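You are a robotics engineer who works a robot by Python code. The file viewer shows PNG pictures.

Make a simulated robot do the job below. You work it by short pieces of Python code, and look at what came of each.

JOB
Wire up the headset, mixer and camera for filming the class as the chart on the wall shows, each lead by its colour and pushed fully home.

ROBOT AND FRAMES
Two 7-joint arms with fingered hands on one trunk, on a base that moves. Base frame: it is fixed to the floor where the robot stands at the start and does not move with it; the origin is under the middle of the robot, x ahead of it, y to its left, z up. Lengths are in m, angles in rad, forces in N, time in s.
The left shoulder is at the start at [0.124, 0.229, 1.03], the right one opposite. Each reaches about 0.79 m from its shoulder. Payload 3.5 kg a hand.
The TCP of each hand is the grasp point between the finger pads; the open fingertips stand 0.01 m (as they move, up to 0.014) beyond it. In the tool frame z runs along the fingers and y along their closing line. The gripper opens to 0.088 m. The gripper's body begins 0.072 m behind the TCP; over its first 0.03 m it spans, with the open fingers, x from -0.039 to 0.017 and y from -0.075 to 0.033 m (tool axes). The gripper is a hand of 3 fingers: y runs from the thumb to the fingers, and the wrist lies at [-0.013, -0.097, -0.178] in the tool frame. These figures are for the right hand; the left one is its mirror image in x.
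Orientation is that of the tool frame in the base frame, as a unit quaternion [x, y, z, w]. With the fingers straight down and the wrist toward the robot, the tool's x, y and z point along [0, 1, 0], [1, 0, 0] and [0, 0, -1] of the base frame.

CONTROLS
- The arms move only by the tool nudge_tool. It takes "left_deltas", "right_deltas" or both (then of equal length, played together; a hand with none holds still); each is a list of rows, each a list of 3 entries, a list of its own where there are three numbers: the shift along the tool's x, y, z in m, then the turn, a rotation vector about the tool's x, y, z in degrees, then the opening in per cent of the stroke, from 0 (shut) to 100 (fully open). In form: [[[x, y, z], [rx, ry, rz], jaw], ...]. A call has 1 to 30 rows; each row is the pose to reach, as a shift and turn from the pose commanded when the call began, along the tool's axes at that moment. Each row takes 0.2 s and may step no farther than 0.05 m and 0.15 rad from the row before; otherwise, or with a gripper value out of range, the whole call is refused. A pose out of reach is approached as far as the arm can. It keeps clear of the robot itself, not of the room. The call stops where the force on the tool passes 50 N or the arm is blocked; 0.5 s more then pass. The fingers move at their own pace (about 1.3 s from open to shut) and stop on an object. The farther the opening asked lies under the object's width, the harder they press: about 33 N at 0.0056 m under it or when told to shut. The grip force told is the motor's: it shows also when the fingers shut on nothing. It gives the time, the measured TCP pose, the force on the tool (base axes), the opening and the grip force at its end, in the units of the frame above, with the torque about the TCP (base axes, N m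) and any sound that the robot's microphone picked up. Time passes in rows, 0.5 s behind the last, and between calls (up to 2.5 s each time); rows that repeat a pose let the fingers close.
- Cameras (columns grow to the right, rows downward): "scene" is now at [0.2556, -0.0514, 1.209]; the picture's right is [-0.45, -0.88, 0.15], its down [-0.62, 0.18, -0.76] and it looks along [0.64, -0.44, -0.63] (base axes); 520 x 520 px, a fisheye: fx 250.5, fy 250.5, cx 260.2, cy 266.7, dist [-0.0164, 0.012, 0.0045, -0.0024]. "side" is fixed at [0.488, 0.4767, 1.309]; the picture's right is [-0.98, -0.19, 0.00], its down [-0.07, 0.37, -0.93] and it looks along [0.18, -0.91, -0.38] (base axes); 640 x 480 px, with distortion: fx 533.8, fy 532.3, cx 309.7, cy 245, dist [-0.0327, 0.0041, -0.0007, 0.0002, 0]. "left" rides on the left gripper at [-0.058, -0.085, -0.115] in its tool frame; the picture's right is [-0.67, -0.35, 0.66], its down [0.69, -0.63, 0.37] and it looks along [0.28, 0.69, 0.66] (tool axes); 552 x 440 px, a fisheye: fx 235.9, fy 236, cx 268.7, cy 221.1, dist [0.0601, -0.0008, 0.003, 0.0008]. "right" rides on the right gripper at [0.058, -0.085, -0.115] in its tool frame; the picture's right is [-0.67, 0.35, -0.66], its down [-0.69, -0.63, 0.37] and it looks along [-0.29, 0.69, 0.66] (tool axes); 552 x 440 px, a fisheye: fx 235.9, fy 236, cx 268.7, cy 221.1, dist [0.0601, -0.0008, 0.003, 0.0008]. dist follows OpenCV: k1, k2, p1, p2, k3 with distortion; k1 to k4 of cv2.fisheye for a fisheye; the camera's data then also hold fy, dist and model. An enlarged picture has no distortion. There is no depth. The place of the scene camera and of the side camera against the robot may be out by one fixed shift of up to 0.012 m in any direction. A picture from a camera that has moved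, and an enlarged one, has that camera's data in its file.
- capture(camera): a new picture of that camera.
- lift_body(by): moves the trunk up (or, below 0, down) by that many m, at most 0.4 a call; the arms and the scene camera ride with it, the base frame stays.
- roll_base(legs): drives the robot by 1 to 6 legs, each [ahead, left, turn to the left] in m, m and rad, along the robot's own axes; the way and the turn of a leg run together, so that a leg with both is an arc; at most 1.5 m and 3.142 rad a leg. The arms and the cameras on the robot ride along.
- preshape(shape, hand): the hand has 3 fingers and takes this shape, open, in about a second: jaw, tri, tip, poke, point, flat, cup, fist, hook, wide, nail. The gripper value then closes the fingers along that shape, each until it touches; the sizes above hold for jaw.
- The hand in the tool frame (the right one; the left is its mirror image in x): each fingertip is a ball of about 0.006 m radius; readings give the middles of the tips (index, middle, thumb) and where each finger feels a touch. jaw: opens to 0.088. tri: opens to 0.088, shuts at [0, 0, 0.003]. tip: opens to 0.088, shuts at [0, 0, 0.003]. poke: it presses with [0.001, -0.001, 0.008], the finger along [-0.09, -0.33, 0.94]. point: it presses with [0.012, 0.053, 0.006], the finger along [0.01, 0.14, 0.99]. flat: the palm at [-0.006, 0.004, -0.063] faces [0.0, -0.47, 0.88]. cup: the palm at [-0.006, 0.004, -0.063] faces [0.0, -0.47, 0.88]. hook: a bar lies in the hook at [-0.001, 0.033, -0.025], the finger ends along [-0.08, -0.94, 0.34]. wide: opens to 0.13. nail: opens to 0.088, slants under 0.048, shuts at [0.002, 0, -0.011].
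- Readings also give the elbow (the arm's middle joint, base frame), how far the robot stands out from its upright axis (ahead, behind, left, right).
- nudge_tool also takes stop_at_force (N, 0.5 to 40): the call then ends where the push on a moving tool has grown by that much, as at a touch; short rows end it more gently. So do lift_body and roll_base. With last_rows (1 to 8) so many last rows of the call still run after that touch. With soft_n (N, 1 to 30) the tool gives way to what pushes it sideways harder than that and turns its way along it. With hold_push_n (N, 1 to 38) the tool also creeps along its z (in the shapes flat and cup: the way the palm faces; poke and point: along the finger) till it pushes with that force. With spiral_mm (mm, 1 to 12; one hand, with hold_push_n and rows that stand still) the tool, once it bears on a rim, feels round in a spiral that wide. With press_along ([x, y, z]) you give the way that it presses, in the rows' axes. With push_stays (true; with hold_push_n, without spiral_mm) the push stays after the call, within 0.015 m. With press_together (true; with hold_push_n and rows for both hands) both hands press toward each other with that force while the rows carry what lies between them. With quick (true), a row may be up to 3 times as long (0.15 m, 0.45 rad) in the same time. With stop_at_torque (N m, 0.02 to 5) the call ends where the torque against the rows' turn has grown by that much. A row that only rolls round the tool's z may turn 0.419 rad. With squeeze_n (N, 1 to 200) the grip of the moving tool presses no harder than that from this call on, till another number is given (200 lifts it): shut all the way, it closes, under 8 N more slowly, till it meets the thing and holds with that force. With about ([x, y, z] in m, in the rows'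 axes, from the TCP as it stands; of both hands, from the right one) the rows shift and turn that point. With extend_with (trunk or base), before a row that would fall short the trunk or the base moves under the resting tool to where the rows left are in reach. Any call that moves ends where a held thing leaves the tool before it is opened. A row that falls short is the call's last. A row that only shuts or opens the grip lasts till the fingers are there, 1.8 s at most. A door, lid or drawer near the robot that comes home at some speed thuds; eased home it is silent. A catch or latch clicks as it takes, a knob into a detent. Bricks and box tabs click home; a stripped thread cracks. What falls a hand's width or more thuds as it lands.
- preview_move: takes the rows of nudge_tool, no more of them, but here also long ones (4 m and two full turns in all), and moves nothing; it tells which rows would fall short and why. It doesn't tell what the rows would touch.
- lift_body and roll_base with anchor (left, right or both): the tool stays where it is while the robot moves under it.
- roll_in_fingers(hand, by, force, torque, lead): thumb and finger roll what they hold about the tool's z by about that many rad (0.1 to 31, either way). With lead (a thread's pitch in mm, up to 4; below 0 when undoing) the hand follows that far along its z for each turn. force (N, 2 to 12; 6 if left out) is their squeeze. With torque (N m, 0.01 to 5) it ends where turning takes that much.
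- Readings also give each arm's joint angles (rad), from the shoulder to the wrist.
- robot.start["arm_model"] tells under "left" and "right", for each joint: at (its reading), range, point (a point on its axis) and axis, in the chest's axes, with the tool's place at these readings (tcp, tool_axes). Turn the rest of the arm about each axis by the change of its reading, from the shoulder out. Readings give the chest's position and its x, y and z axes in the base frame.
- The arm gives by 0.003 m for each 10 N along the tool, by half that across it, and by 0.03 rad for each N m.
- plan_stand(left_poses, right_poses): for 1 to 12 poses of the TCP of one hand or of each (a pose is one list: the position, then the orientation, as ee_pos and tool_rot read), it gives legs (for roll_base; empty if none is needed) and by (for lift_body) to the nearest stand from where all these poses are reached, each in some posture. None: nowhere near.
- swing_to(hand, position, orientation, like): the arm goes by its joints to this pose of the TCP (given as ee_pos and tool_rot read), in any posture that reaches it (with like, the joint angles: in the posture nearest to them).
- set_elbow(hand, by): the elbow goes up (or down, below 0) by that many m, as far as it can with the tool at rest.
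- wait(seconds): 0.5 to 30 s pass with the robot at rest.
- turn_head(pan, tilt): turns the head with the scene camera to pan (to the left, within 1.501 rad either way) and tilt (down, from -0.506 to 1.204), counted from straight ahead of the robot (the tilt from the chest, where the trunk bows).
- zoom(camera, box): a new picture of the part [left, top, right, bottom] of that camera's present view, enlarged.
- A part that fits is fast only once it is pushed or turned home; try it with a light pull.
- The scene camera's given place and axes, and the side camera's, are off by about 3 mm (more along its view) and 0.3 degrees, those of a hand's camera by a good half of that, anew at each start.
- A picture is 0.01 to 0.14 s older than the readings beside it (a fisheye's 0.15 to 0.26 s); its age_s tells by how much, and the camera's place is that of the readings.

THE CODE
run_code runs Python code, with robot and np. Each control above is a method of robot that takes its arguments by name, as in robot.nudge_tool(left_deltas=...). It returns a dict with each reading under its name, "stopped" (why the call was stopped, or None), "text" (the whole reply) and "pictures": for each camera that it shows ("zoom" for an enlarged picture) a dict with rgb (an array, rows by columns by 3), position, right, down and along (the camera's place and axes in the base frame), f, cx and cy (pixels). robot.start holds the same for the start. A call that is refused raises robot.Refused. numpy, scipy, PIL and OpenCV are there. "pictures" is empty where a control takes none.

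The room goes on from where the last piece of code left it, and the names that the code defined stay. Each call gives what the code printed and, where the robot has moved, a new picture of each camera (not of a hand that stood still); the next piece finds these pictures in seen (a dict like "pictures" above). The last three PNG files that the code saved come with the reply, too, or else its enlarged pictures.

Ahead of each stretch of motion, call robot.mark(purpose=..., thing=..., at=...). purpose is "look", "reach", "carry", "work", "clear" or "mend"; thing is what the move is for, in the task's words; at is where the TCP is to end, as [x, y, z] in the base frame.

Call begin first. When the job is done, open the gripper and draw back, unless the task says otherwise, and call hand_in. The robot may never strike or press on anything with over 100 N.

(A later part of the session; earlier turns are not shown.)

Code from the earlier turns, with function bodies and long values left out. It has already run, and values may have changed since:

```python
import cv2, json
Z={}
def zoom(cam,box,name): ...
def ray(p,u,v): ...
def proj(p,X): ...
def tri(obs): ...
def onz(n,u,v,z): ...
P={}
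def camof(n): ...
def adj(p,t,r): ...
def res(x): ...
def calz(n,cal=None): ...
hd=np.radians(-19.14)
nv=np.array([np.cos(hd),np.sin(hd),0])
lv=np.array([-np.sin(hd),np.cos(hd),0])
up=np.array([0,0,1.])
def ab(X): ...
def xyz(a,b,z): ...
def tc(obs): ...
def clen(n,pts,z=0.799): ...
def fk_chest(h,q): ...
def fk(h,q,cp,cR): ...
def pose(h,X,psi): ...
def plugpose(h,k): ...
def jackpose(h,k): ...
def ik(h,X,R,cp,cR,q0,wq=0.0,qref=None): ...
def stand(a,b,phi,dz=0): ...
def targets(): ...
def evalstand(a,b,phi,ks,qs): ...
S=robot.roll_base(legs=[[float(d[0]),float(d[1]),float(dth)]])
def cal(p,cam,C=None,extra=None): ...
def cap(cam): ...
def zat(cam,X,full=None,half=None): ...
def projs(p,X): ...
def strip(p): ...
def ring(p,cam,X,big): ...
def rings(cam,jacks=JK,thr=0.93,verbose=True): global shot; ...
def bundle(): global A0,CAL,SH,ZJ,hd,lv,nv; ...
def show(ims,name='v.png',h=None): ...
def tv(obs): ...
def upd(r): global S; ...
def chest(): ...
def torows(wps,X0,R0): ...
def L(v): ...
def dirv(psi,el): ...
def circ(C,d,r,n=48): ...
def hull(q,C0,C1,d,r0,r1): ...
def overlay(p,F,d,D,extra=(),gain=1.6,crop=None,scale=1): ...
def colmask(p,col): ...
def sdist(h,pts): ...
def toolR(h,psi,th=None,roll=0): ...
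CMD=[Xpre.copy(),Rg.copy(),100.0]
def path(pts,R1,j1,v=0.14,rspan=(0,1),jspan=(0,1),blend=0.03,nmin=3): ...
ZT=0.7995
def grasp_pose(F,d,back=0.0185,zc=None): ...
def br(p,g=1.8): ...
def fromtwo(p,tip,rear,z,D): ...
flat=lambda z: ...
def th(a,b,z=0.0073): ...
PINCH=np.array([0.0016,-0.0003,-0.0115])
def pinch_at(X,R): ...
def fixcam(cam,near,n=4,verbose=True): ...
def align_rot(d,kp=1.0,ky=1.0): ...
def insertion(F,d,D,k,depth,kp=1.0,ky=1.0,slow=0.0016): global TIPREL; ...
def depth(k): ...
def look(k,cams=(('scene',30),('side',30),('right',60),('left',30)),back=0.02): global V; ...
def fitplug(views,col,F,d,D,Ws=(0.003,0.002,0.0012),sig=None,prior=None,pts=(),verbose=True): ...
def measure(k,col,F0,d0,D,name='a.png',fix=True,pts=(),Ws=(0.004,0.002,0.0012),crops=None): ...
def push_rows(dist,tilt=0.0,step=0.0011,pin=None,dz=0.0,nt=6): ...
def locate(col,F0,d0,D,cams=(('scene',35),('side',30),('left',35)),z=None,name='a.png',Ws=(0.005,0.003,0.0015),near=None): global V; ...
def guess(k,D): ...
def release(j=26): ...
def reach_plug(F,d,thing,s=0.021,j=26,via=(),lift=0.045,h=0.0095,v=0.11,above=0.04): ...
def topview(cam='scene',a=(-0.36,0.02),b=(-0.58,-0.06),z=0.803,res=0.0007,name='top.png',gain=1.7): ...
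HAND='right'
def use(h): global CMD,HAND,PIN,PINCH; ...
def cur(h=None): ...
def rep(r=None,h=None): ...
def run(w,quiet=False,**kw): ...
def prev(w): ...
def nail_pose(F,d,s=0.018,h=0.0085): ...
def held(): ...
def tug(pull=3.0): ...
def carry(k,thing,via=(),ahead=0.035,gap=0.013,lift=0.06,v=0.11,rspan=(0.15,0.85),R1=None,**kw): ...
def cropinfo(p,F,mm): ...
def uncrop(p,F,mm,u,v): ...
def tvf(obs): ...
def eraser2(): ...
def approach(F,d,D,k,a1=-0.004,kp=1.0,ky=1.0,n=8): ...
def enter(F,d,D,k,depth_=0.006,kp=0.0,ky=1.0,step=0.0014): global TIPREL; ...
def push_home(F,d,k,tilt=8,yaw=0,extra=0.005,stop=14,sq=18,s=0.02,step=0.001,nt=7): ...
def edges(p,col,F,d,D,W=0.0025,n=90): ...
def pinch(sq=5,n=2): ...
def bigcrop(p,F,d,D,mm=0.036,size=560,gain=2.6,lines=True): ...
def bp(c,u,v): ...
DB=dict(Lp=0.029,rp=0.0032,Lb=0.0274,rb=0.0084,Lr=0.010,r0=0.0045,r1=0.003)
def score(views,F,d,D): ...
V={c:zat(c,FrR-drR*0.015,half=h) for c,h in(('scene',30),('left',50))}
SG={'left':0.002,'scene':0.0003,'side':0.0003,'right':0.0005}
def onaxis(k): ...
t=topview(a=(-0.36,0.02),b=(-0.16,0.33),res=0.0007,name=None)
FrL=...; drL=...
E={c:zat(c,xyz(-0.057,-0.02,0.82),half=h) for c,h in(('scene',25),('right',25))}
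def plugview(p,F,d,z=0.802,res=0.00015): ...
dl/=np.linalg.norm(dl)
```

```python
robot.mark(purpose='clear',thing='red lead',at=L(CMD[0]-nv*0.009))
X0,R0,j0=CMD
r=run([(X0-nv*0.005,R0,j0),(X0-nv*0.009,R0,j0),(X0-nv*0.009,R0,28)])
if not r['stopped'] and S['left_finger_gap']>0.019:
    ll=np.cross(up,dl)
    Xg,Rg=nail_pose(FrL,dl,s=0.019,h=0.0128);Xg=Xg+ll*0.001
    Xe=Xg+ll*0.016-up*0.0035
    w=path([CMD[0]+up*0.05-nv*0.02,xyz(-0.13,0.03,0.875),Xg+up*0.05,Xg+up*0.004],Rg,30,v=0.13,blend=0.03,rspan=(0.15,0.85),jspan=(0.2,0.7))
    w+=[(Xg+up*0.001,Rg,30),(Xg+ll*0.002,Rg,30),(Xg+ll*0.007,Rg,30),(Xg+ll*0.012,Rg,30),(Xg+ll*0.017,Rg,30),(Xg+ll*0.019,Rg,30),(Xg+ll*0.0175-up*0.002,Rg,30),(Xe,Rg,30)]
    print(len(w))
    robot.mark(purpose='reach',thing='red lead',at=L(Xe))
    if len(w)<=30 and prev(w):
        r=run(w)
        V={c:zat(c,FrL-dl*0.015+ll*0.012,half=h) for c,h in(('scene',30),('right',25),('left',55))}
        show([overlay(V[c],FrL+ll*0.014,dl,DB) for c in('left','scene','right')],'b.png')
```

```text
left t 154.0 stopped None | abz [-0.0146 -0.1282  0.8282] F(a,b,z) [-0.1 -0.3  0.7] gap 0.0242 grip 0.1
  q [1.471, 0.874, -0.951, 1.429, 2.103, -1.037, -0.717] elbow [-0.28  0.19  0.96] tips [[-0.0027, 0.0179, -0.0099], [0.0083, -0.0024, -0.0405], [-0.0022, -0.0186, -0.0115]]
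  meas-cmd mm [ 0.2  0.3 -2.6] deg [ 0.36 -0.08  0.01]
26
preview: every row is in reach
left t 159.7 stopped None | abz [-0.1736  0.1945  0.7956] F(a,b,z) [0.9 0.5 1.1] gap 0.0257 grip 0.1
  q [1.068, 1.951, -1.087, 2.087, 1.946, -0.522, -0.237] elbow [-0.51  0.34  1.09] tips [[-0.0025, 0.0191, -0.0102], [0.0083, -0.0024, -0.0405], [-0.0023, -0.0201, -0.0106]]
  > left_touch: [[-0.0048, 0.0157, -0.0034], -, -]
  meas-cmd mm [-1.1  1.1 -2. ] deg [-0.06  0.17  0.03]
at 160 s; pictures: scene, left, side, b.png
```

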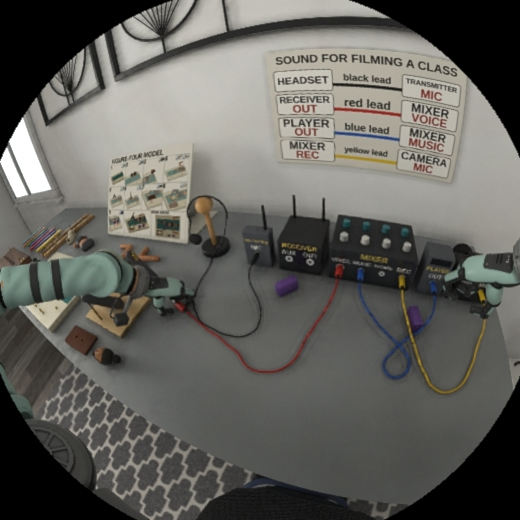

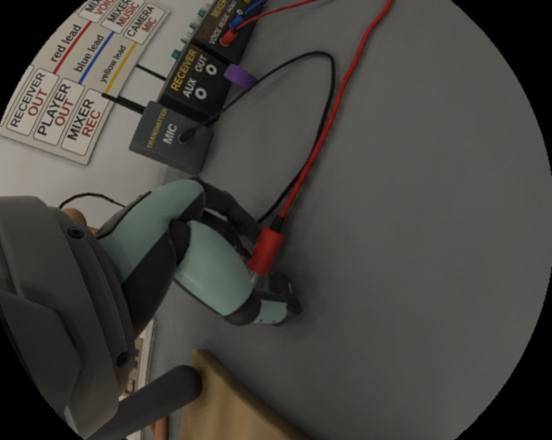

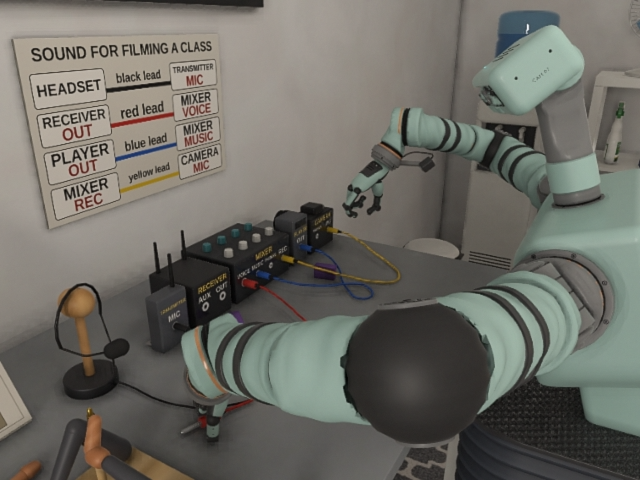

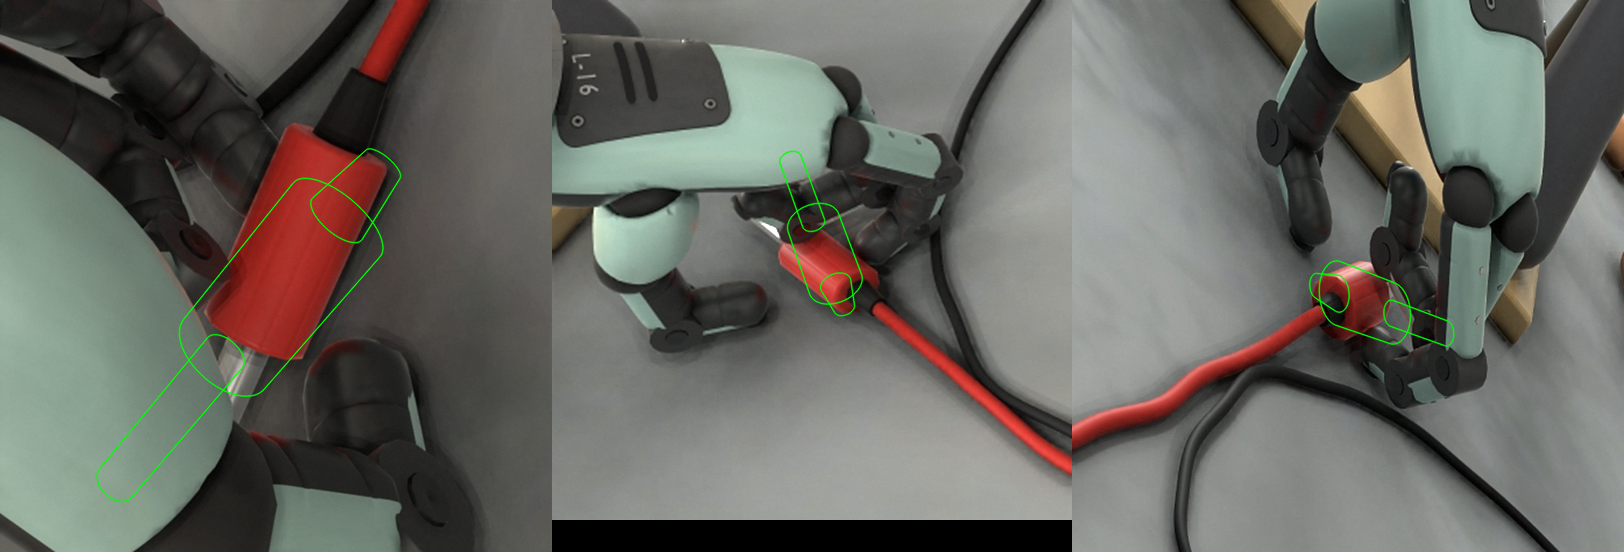

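```python
for p in V.values(): p['fix'],n=fixcam(p['cam'],FrL,verbose=False)
q=cal(V['left'],'left',extra=V['left']['fix'])
a_=onz(q,252,340,0.8075);b_=onz(q,370,72,0.8075);d0=(a_-b_)/np.linalg.norm(a_-b_);print(np.linalg.norm(a_-b_))
F2,d2,_,o=fitplug([V['left'],V['scene'],V['right']],'red',a_,d0,DB,Ws=(0.004,0.002,0.0012),sig={'scene':0.0007,'left':0.0007,'right':0.001},prior=flat(0.8074))
d2=d2*[1,1,0];d2/=np.linalg.norm(d2)
X,R=cur();print('in tool',R.T@(F2-X),R.T@d2)
Xg,Rg=nail_pose(F2,d2,s=0.019,h=0.009);print(ab(Xg),ab(X),ab(CMD[0]))
V['side']=zat('side',F2,half=40)
show([overlay(V[c],F2,d2,DB) for c in('left','scene','side')],'b.png')
show([plugview(V[c],F2,d2) for c in('scene','right')],'a.png')
```

```text
0.039492354357782804
F abz [-0.1685  0.1997  0.8074] yaw 70.9 el -0.1 n [86, 63, 50] off [[0.6, -0.4, 0.6], [-0.3, 0.2, -0.1], [-0.6, 0.4, -0.7]]
in tool [ 0.0089  0.0005 -0.0107] [ 0.9206 -0.3676  0.1319]
[-0.1734  0.1847  0.7973] [-0.1736  0.1945  0.7956] [-0.1725  0.1934  0.7976]
at 160 s; pictures: b.png, a.png
```

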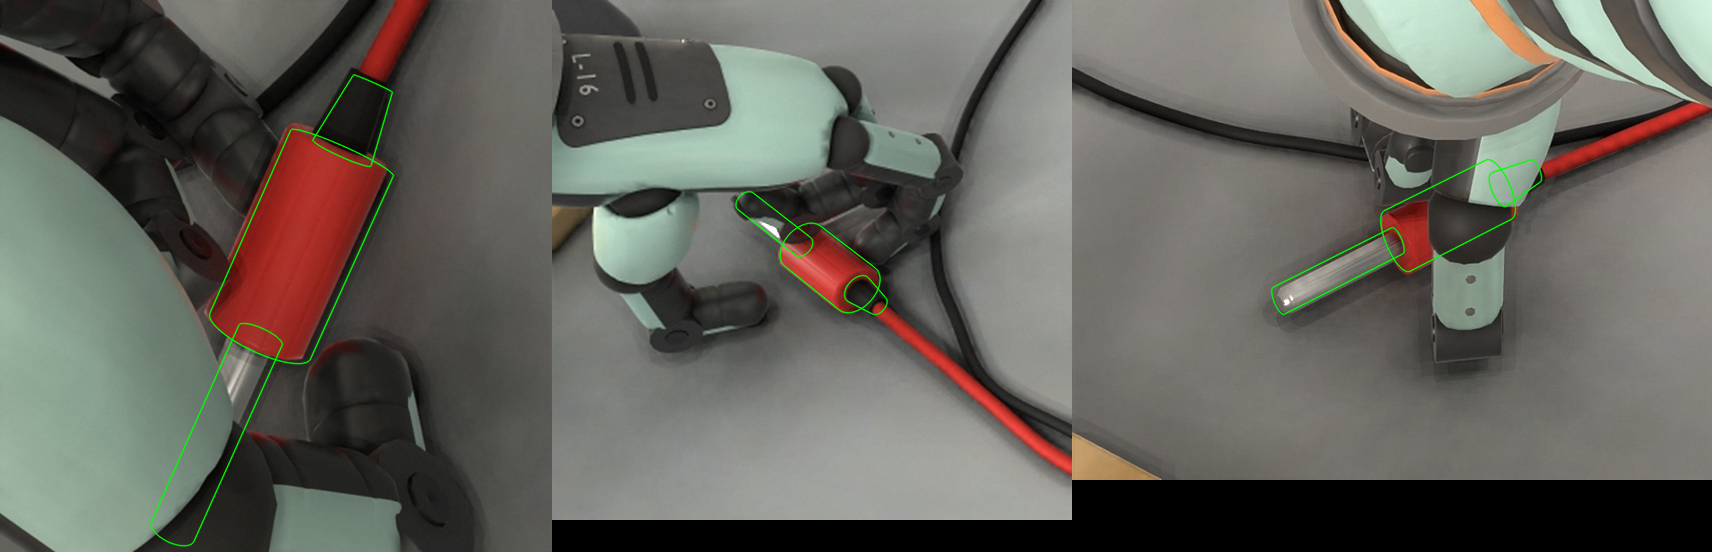

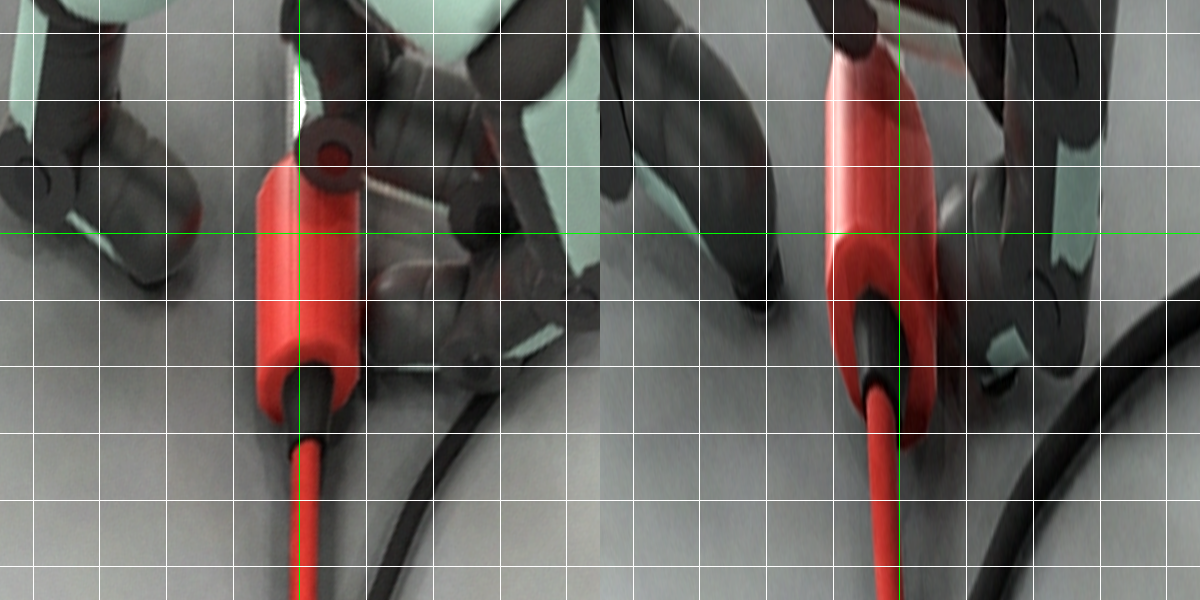

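```python
print(HAND, ab(cur()[0]) if isinstance(cur(),tuple) else cur())
print(ab(Xg), ab(F2), d2)
```

```text
left [-0.1736  0.1945  0.7956]
[-0.1734  0.1847  0.7973] [-0.1685  0.1997  0.8074] [ 0.6221  0.783  -0.    ]
at 160 s; pictures: none, as the robot has not moved
```

```python
print(PINCH)
ps=[zat(c,F2,half=h) for c,h in (('scene',40),('side',60),('left',90))]
from PIL import Image
ims=[p['rgb'] for p in ps if p is not None]
print([i.shape for i in ims])
print(S['left_fingertips'],S['left_force'])
```

```text
[-0.0016 -0.0003 -0.0115]
[(520, 520, 3), (480, 640, 3), (552, 552, 3)]
[[-0.0025, 0.0191, -0.0102], [0.0083, -0.0024, -0.0405], [-0.0023, -0.0201, -0.0106]] [1.0, 0.2, 1.1]
at 160 s; pictures: 2180_zoom.png, 2182_zoom.png, 2184_zoom.png
```

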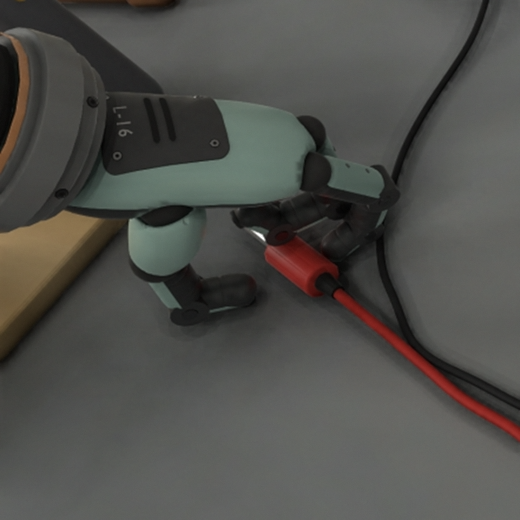

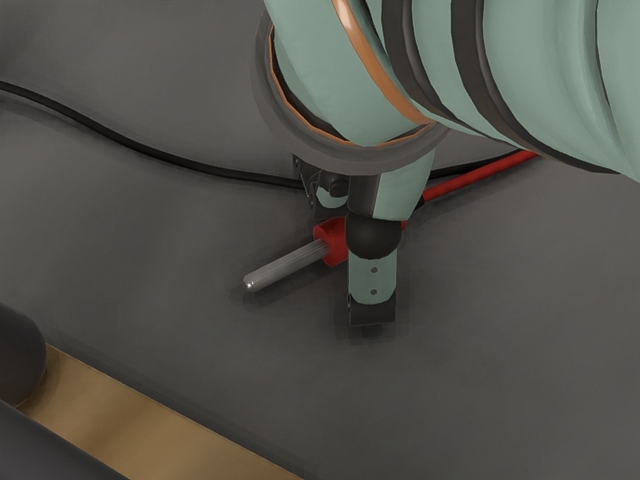

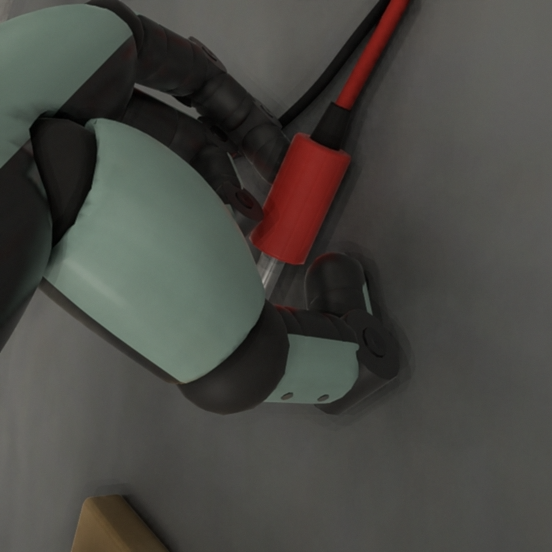

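```python
use('left')
w=path([Xg+up*0.0015],Rg,30,v=0.02,nmin=6)
t=np.array(S['left_fingertips']);n2_=np.cross(up,d2)
for X,R,j in [tuple(CMD)]+w:
    print([ (round(((X+R@t[i])-F2)@d2*1e3,1),round(((X+R@t[i])-F2)@n2_*1e3,1),round(((X+R@t[i])[2]-ZT)*1e3,1)) for i in (0,2)])
robot.mark(purpose='reach',thing='red lead',at=L(Xg))
if prev(w):
    r=run(w,stop_at_force=6)
    print(r['stopped'])
    ps=[zat(c,F2,half=h) for c,h in (('scene',30),('left',70))]
```

```text
[(np.float64(-17.9), np.float64(-14.6), np.float64(7.9)), (np.float64(-3.4), np.float64(21.8), np.float64(8.3))]
[(np.float64(-18.1), np.float64(-15.0), np.float64(8.0)), (np.float64(-4.5), np.float64(21.8), np.float64(8.4))]
[(np.float64(-18.5), np.float64(-16.0), np.float64(8.2)), (np.float64(-7.4), np.float64(21.6), np.float64(8.6))]
[(np.float64(-18.9), np.float64(-17.3), np.float64(8.5)), (np.float64(-11.5), np.float64(21.2), np.float64(8.9))]
[(np.float64(-19.3), np.float64(-18.4), np.float64(8.8)), (np.float64(-15.5), np.float64(20.6), np.float64(9.2))]
[(np.float64(-19.6), np.float64(-19.2), np.float64(9.0)), (np.float64(-18.5), np.float64(20.0), np.float64(9.4))]
[(np.float64(-19.7), np.float64(-19.4), np.float64(9.1)), (np.float64(-19.6), np.float64(19.8), np.float64(9.5))]
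preview: every row is in reach
left t 161.4 stopped None | abz [-0.1734  0.185   0.7966] F(a,b,z) [0.2 0.2 0.8] gap 0.0266 grip 0.1
  q [1.045, 1.936, -1.023, 2.229, 1.299, -0.688, 0.798] elbow [-0.5   0.34  1.09] tips [[-0.001, 0.0195, -0.0104], [0.0083, -0.0024, -0.0405], [-0.0006, -0.0204, -0.0115]]
  meas-cmd mm [-0.   0.4 -2.2] deg [-0.11  0.11  0.19]
None
at 161 s; pictures: scene, left, side, 2188_zoom.png, 2190_zoom.png
```

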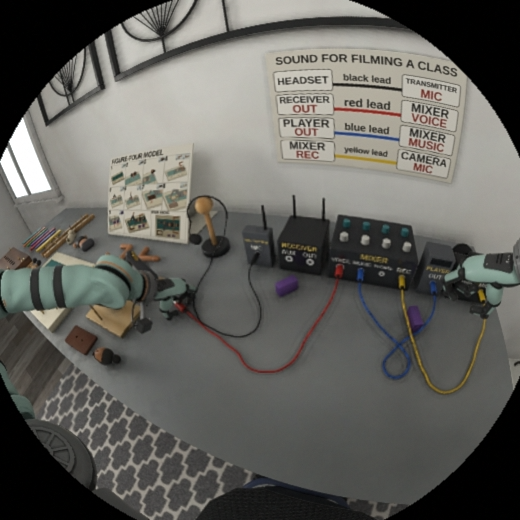

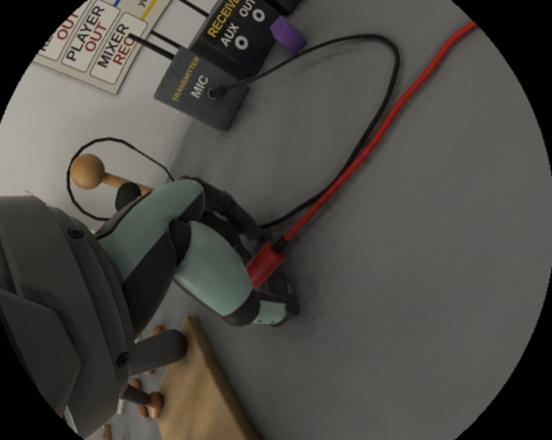

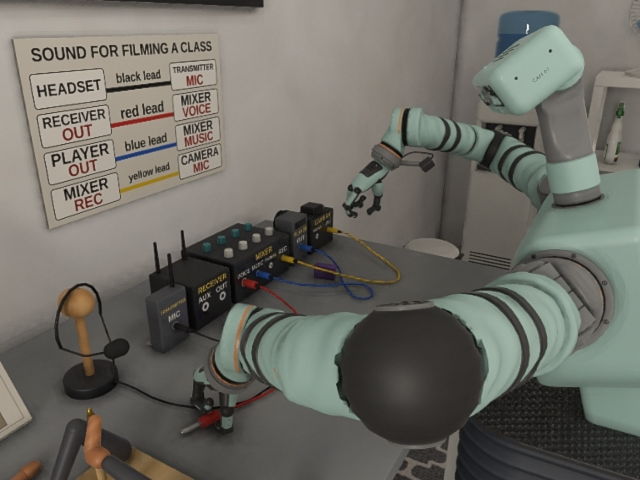

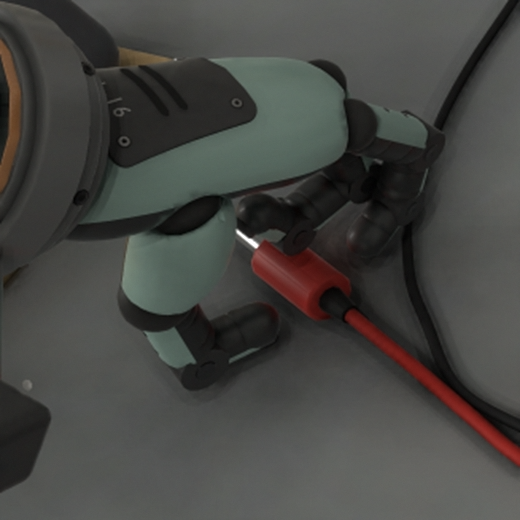

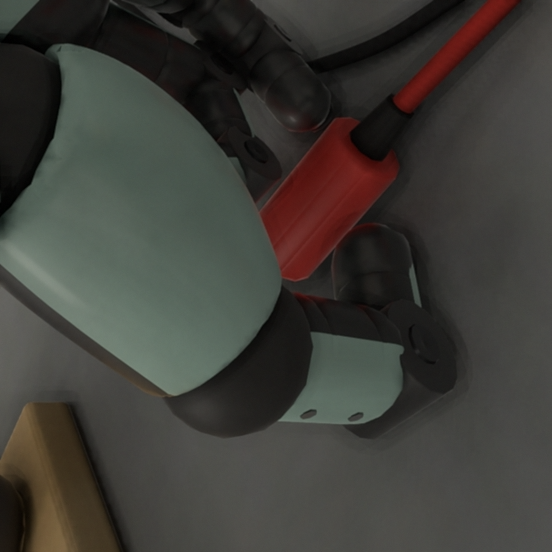

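```python
r=pinch(sq=6)
print(held())
ps=[zat(c,F2,half=h) for c,h in (('scene',30),('left',70))]
```

```text
left t 164.0 stopped None | abz [-0.1727  0.1846  0.7957] F(a,b,z) [0.2 0.4 5.2] gap 0.011 grip 6.1
  q [1.042, 1.93, -1.025, 2.225, 1.288, -0.684, 0.803] elbow [-0.5   0.34  1.09] tips [[-0.0028, 0.0105, -0.011], [0.0073, -0.0021, -0.048], [-0.0014, -0.0126, -0.0119]]
  > left_mean force: [0.23, -0.01, 1.67]
  > left_touch: [[-0.0037, 0.0063, -0.0083], -, [-0.0021, -0.0085, -0.0124]]
  > right_mean force: [-0.07, 0.01, -0.09]
  meas-cmd mm [0. 0. 0.] deg [0. 0. 0.]
tip separation 23.2
True
at 164 s; pictures: scene, left, side, 2194_zoom.png, 2196_zoom.png
```

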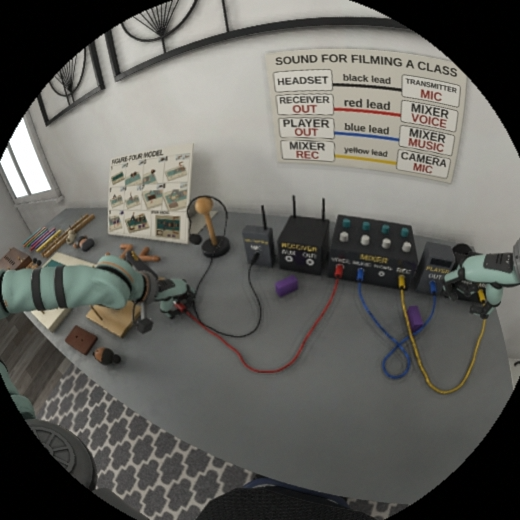

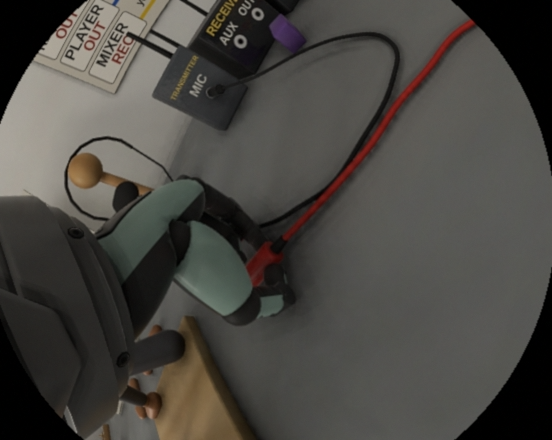

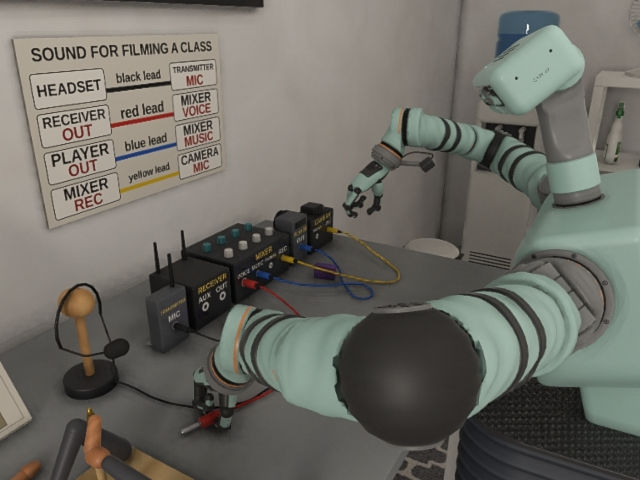

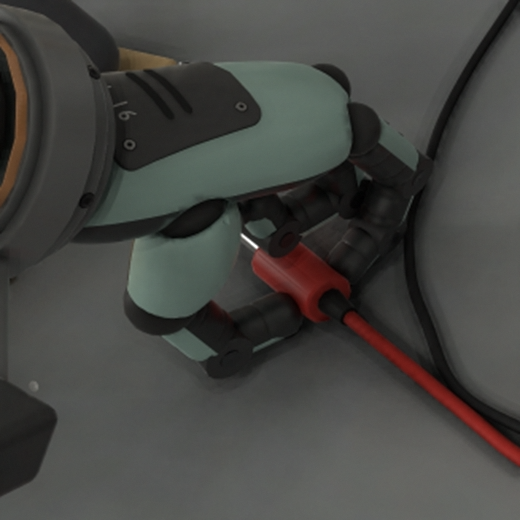

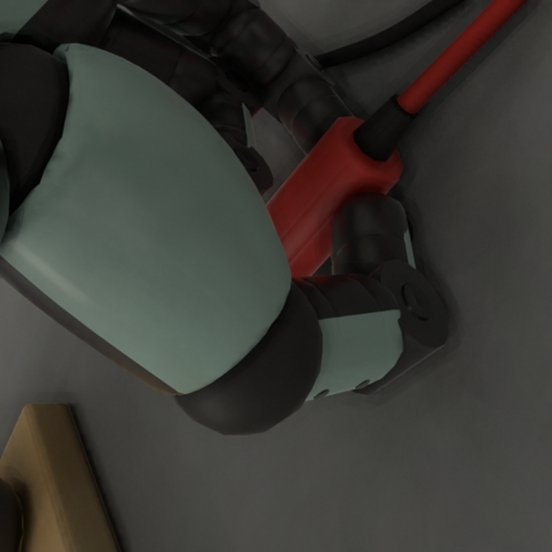

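```python
topview(a=(-0.5,0.1),b=(-0.5,0.3),name='top.png')
R1=toolR('left',hd,roll=np.radians(20));Xp=pinch_at(P['R_OUT']-nv*(0.063)+up*0.002,R1);print(ab(Xp))
w=path([CMD[0]+up*0.06,xyz(-0.17,0.09,0.885),xyz(-0.15,-0.05,0.875),Xp+up*0.012-nv*0.025,Xp],R1,0,v=0.11,blend=0.04,rspan=(0.12,0.8))
print(prev(w),len(w))
```

```text
[-0.0591 -0.0559  0.8315]
preview: every row is in reach
True 26
at 164 s; pictures: scene, side, top.png
```

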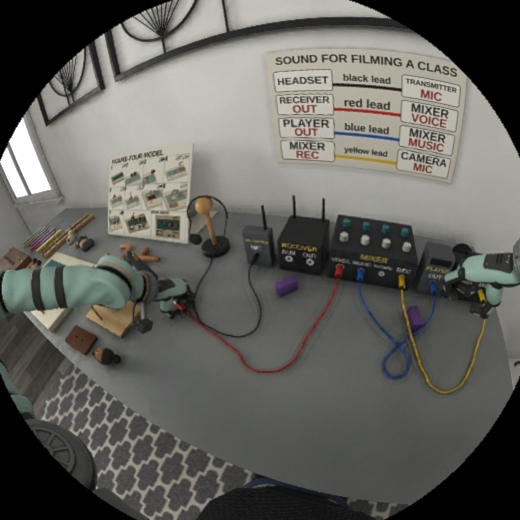

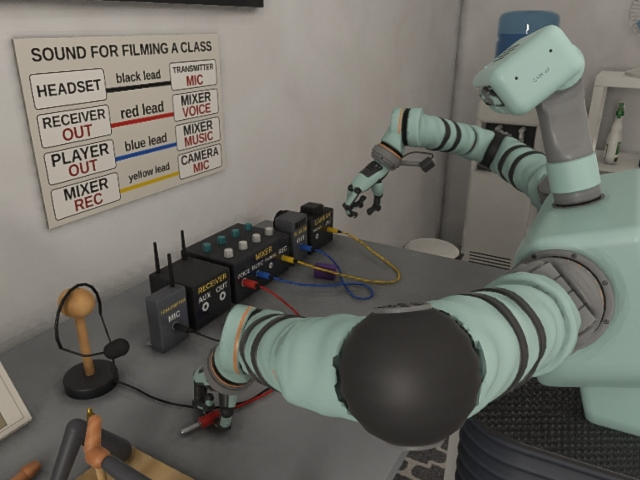

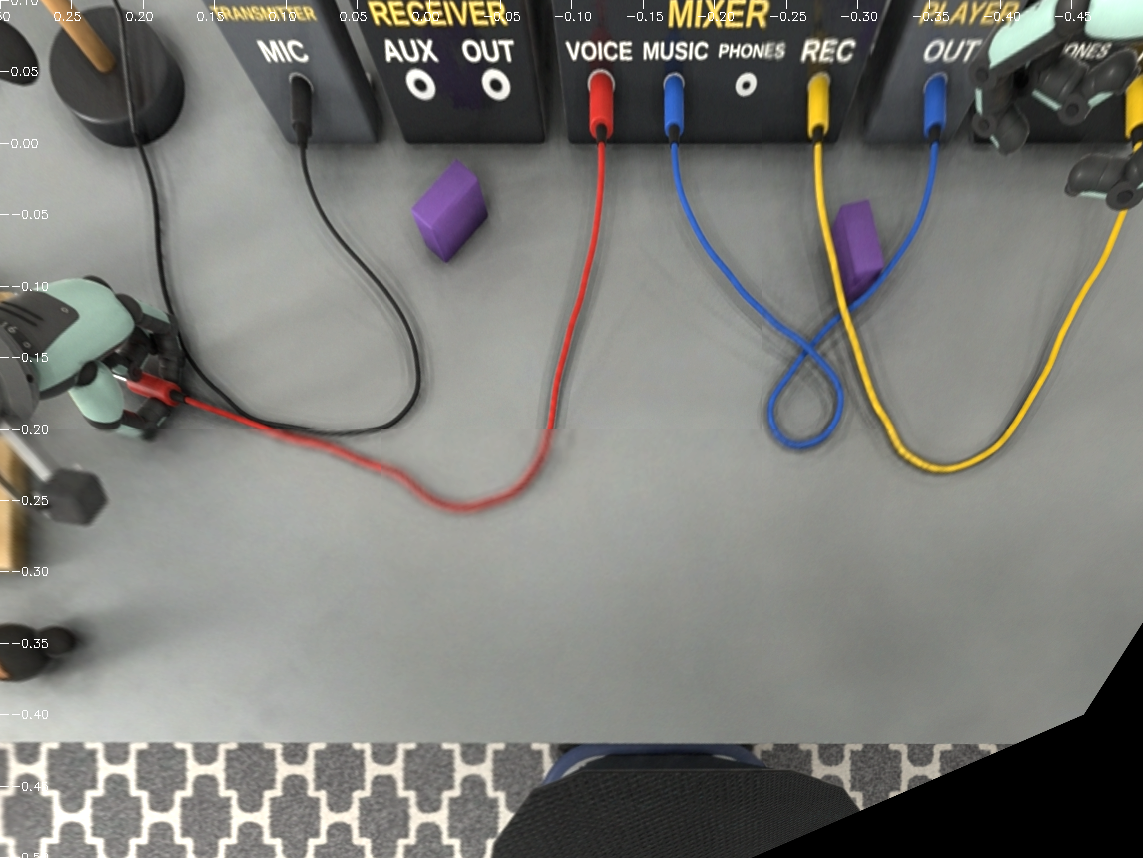

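```python
r=carry('R_OUT','red lead',via=[xyz(-0.15,0.09,0.895),xyz(-0.135,-0.052,0.875)],ahead=0.050,gap=0.013,R1=R1,rspan=(0.12,0.8))
print(held())
look('R_OUT',back=0.045,cams=(('scene',35),('side',35),('left',60),('right',30)))
X,R=cur()
show([br(p,2.0) for p in V.values()],'v.png')
```

```text
preview: every row is in reach
left t 169.7 stopped None | abz [-0.0589 -0.0566  0.8291] F(a,b,z) [-0.   0.3  0.3] gap 0.0095 grip 5.7
  q [1.583, 0.892, -0.977, 1.518, 2.063, -1.714, -0.178] elbow [-0.27  0.18  0.98] tips [[-0.0028, 0.009, -0.0098], [0.0075, -0.0023, -0.0486], [-0.0026, -0.0142, -0.0125]]
  > left_touch: [[-0.0028, 0.0061, -0.011], -, [-0.0017, -0.0091, -0.012]]
  meas-cmd mm [ 0.1 -0.7 -2.4] deg [ 0.22 -0.08 -0.27]
tip separation 23.4
True
at 170 s; pictures: scene, left, side
```

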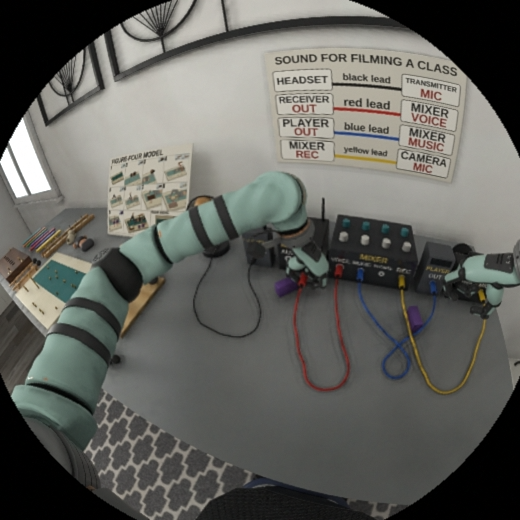

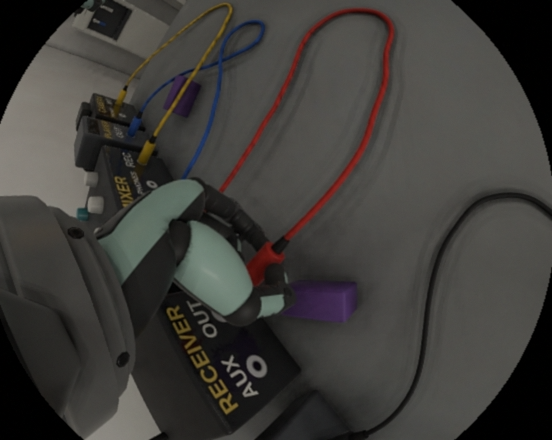

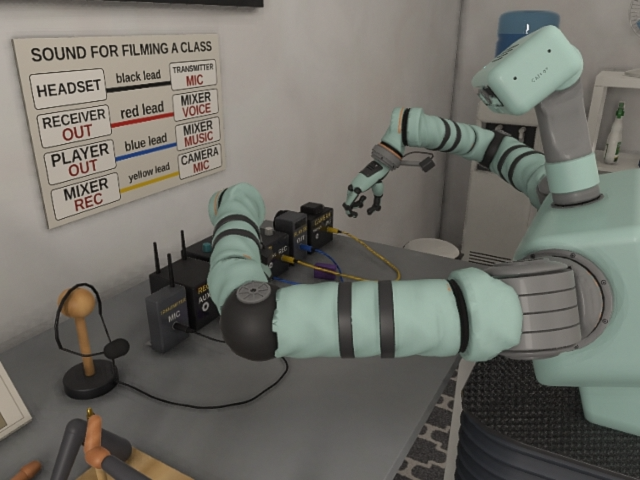

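```python
V.pop('side',None)
X,R=cur()
F0=X+R@np.array([0.0175,-0.002,-0.009])
F,d=measure('R_OUT','red',F0,nv,DB)
show([bigcrop(p,F,d,DB,mm=0.045) for p in V.values()],'b.png')
```

```text
F abz [-0.0438 -0.0575  0.8427] yaw -0.1 el 3.8 n [62, 45, 36] off [[-0.1, 0.1, 0.0], [0.6, -0.1, -0.6], [0.1, -0.2, 0.0]]
tip rel jack mm [-13.9  -0.1   5.1] gap to face 43.8 | in tool F [ 0.0166 -0.0023 -0.0089] d [ 0.997 -0.022  0.076]
at 170 s; pictures: a.png, b.png
```

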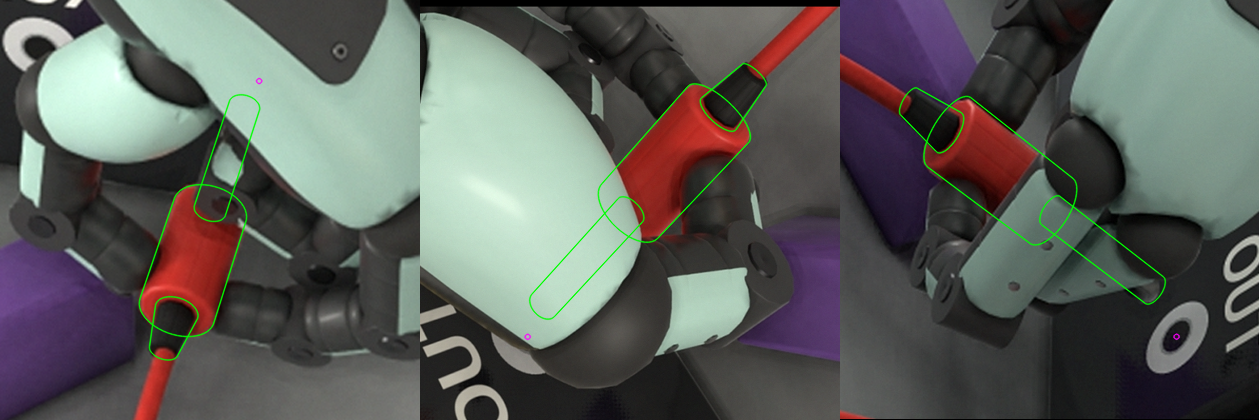

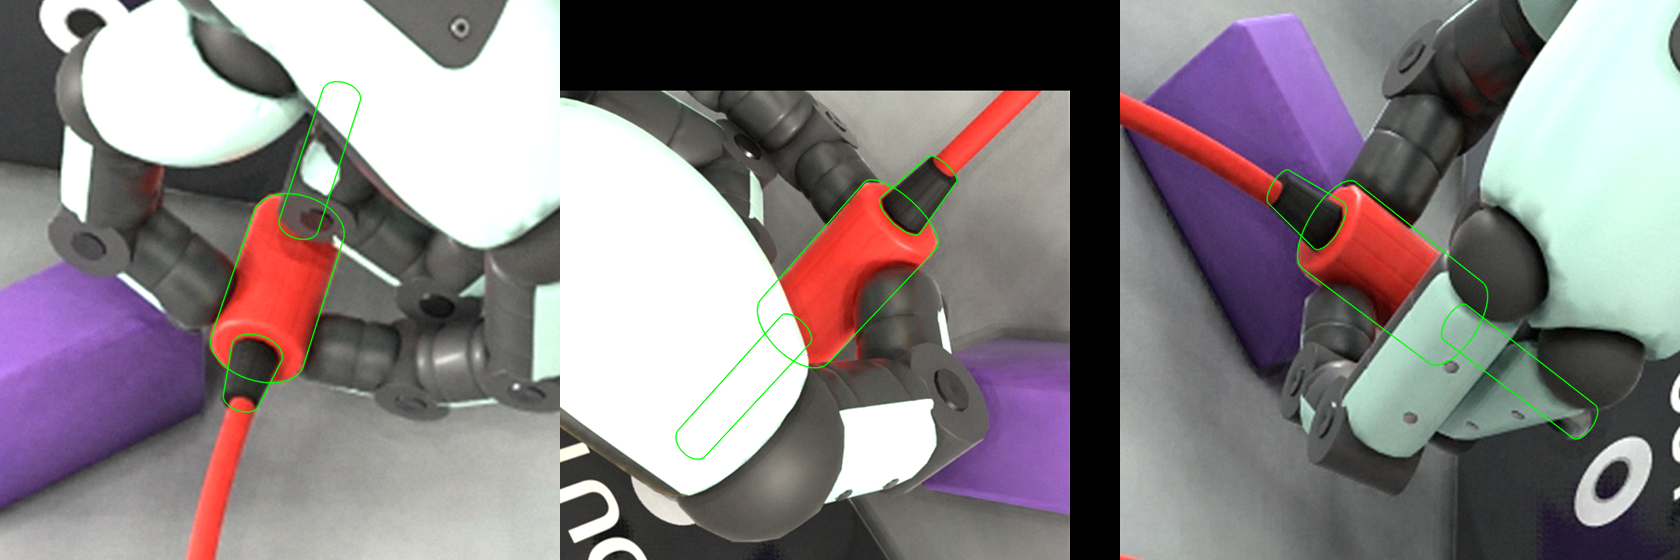

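```python
w=insertion(F,d,DB,'R_OUT',0.018,kp=1.0,slow=0.0017)
robot.mark(purpose='work',thing='red lead',at=L(w[-1][0]))
if prev(w):
    r=run(w,stop_at_force=4,squeeze_n=9)
    print(depth('R_OUT'),held())
    look('R_OUT',back=0.025,cams=(('scene',30),('left',60),('right',26)))
    X,R=cur()
    F0=CMD[0]+CMD[1]@TIPREL-nv*DB['Lp']
    F,d=measure('R_OUT','red',F0,nv,DB)
```

```text
preview: every row is in reach
left t 173.1 stopped stopped in row 15 (left hand): the force on the tool changed by as much as was asked; the commanded pose now lies on the row's line, as far along as the tool got | abz [-0.0333 -0.0551  0.8267] F(a,b,z) [ 1.3  0.7 -0.4] gap 0.0094 grip 8.6
  q [1.63, 0.803, -0.991, 1.292, 2.143, -1.784, -0.265] elbow [-0.25  0.16  0.98] tips [[-0.0033, 0.0089, -0.0113], [0.0075, -0.0023, -0.0486], [-0.0028, -0.0131, -0.0113]]
  > left_touch: [[-0.0028, 0.005, -0.0118], -, [-0.0029, -0.0091, -0.011]]
  meas-cmd mm [-0.   0.7 -2.7] deg [ 0.13 -0.42 -0.03]
tip separation 22.0
[12.6905  0.      0.    ] True
F abz [-0.0177 -0.0577  0.84  ] yaw 0.7 el 2.2 n [62, 42, 43] off [[-0.2, 0.1, -0.0], [0.1, 0.3, -0.1], [0.5, -0.3, 0.1]]
tip rel jack mm [12.3  0.1  1.5] gap to face 17.7 | in tool F [ 0.0163 -0.0022 -0.0093] d [ 0.998 -0.047  0.044]
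at 173 s; pictures: scene, left, side, a.png
```

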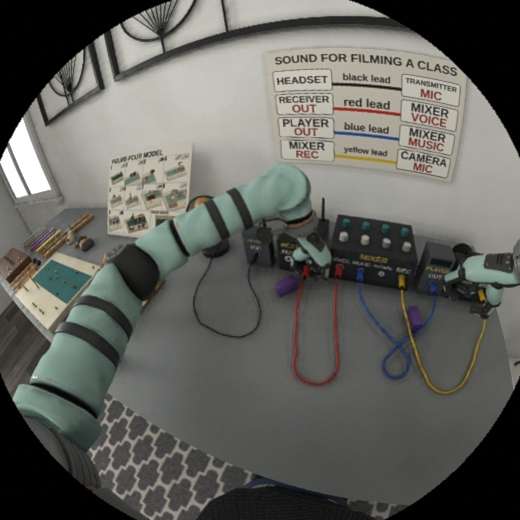

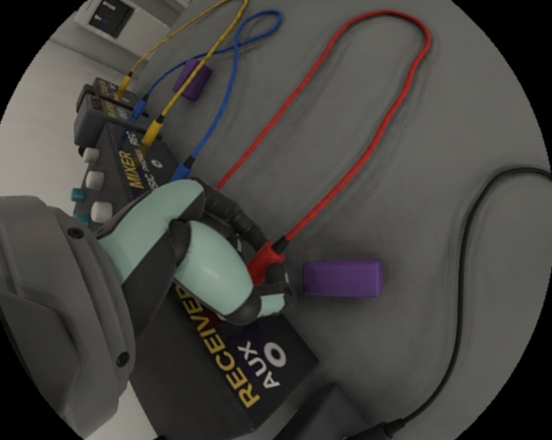

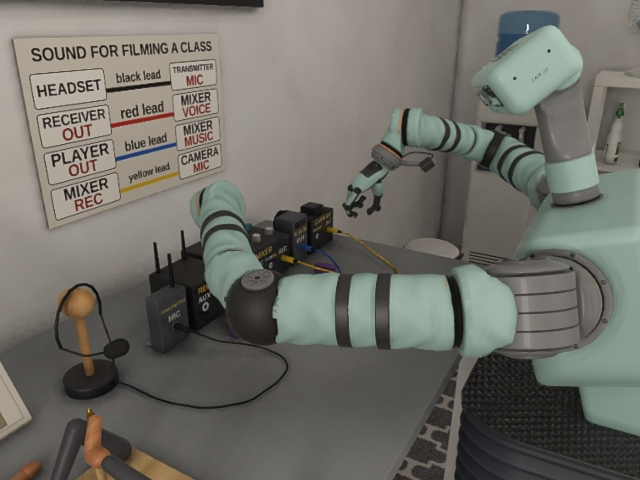

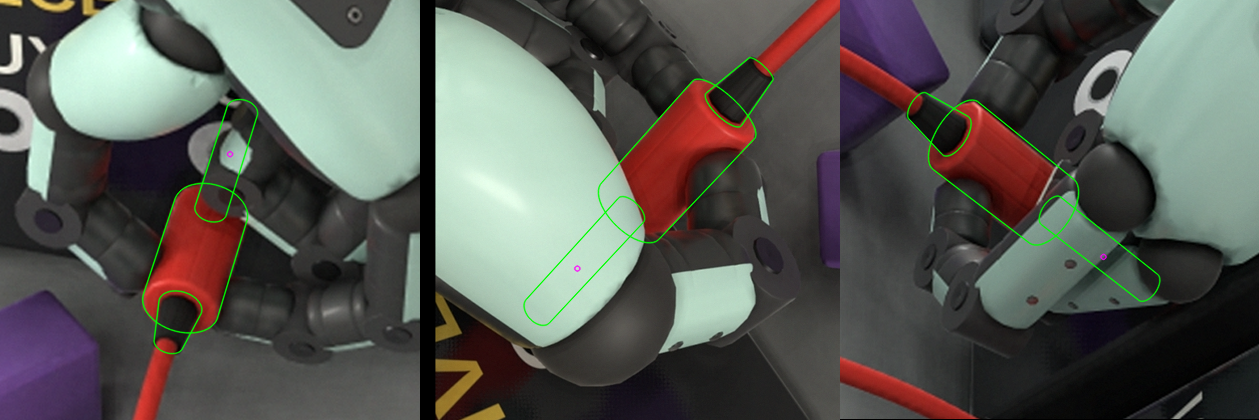

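```python
gap=0.0177
robot.mark(purpose='work',thing='red lead',at=L(CMD[0]+nv*gap))
r=push_home(P['R_OUT']-nv*gap,nv,'R_OUT',tilt=13,stop=20,s=0.019,extra=0.0075,step=0.0013,sq=20)
print(r['text'][-900:] if r else None)
print(held())
look('R_OUT',back=0.012,cams=(('scene',26),('left',60),('right',22)))
F,d=measure('R_OUT','red',P['R_OUT']-nv*0.002,nv,DB)
```

```text
preview: every row is in reach
left t 177.3 stopped None | abz [-0.0113 -0.0567  0.829 ] F(a,b,z) [-16.7   1.1  -3.1] gap 0.0084 grip 20.4
  q [1.569, 0.834, -0.941, 1.417, 1.873, -1.607, -0.323] elbow [-0.26  0.17  0.98] tips [[-0.0036, 0.0079, -0.0108], [0.0081, -0.0023, -0.0499], [-0.0038, -0.0135, -0.0122]]
  > left_touch: [[-0.0022, 0.0048, -0.0104], -, [-0.0038, -0.0094, -0.0113]]
  > heard: snap
  meas-cmd mm [-5.1 -0.9 -1.6] deg [-0.21  0.08  0.32]
t angles: [1.569, 0.834, -0.941, 1.417, 1.873, -1.607, -0.323]
left_elbow: [0.6452, -0.0467, 0.9752]
right_ee_pos: [0.5843, -0.5559, 0.94]
right_tool_rot: [0.417, 0.906, -0.031, 0.061]
right_force: [0.3, 0.5, 1.3]
right_torque: [-0.02, -0.02, 0.0]
right_finger_gap: 0.0235
right_grasp_force: 0.0
right_shape: nail
right_fingertips: [[0.0023, 0.0178, -0.0101], [-0.0069, -0.0032, -0.0408], [0.0016, -0.0187, -0.0112]]
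right_joint angles: [1.538, 1.333, -0.771, 2.124, 1.997, -1.424, 0.524]
right_elbow: [0.3013, -0.7989, 1.0392]
left joints allow a turn about the tool's z of: [1.222, -3.316]
trunk travel left (down, up): [-0.101, 0.354]
robot x, y, heading: [0.1505, -0.251, -0.333]
stands out: [0.666, 0.262, 0.431, 0.534]
chest position: [0.2145, -0.2741, 1.0154]
chest axes: [[0.8941, -0.308, -0.325], [0.3257, 0.9455, 0.0001], [0.3073, -0.1059, 0.9457]]
head pan, tilt: [0.38, 0.422]
heard: snap
tip separation 21.4
True
F abz [-0.0013 -0.0579  0.8401] yaw 0.8 el -0.5 n [63, 47, 36] off [[-0.2, 0.1, -0.0], [-0.5, 1.3, 1.2], [0.6, -0.4, 0.1]]
tip rel jack mm [28.7 -0.1  0.3] gap to face 1.3 | in tool F [ 0.0075 -0.001  -0.0079] d [0.954 0.045 0.298]
at 177 s; pictures: scene, left, side, a.png
```

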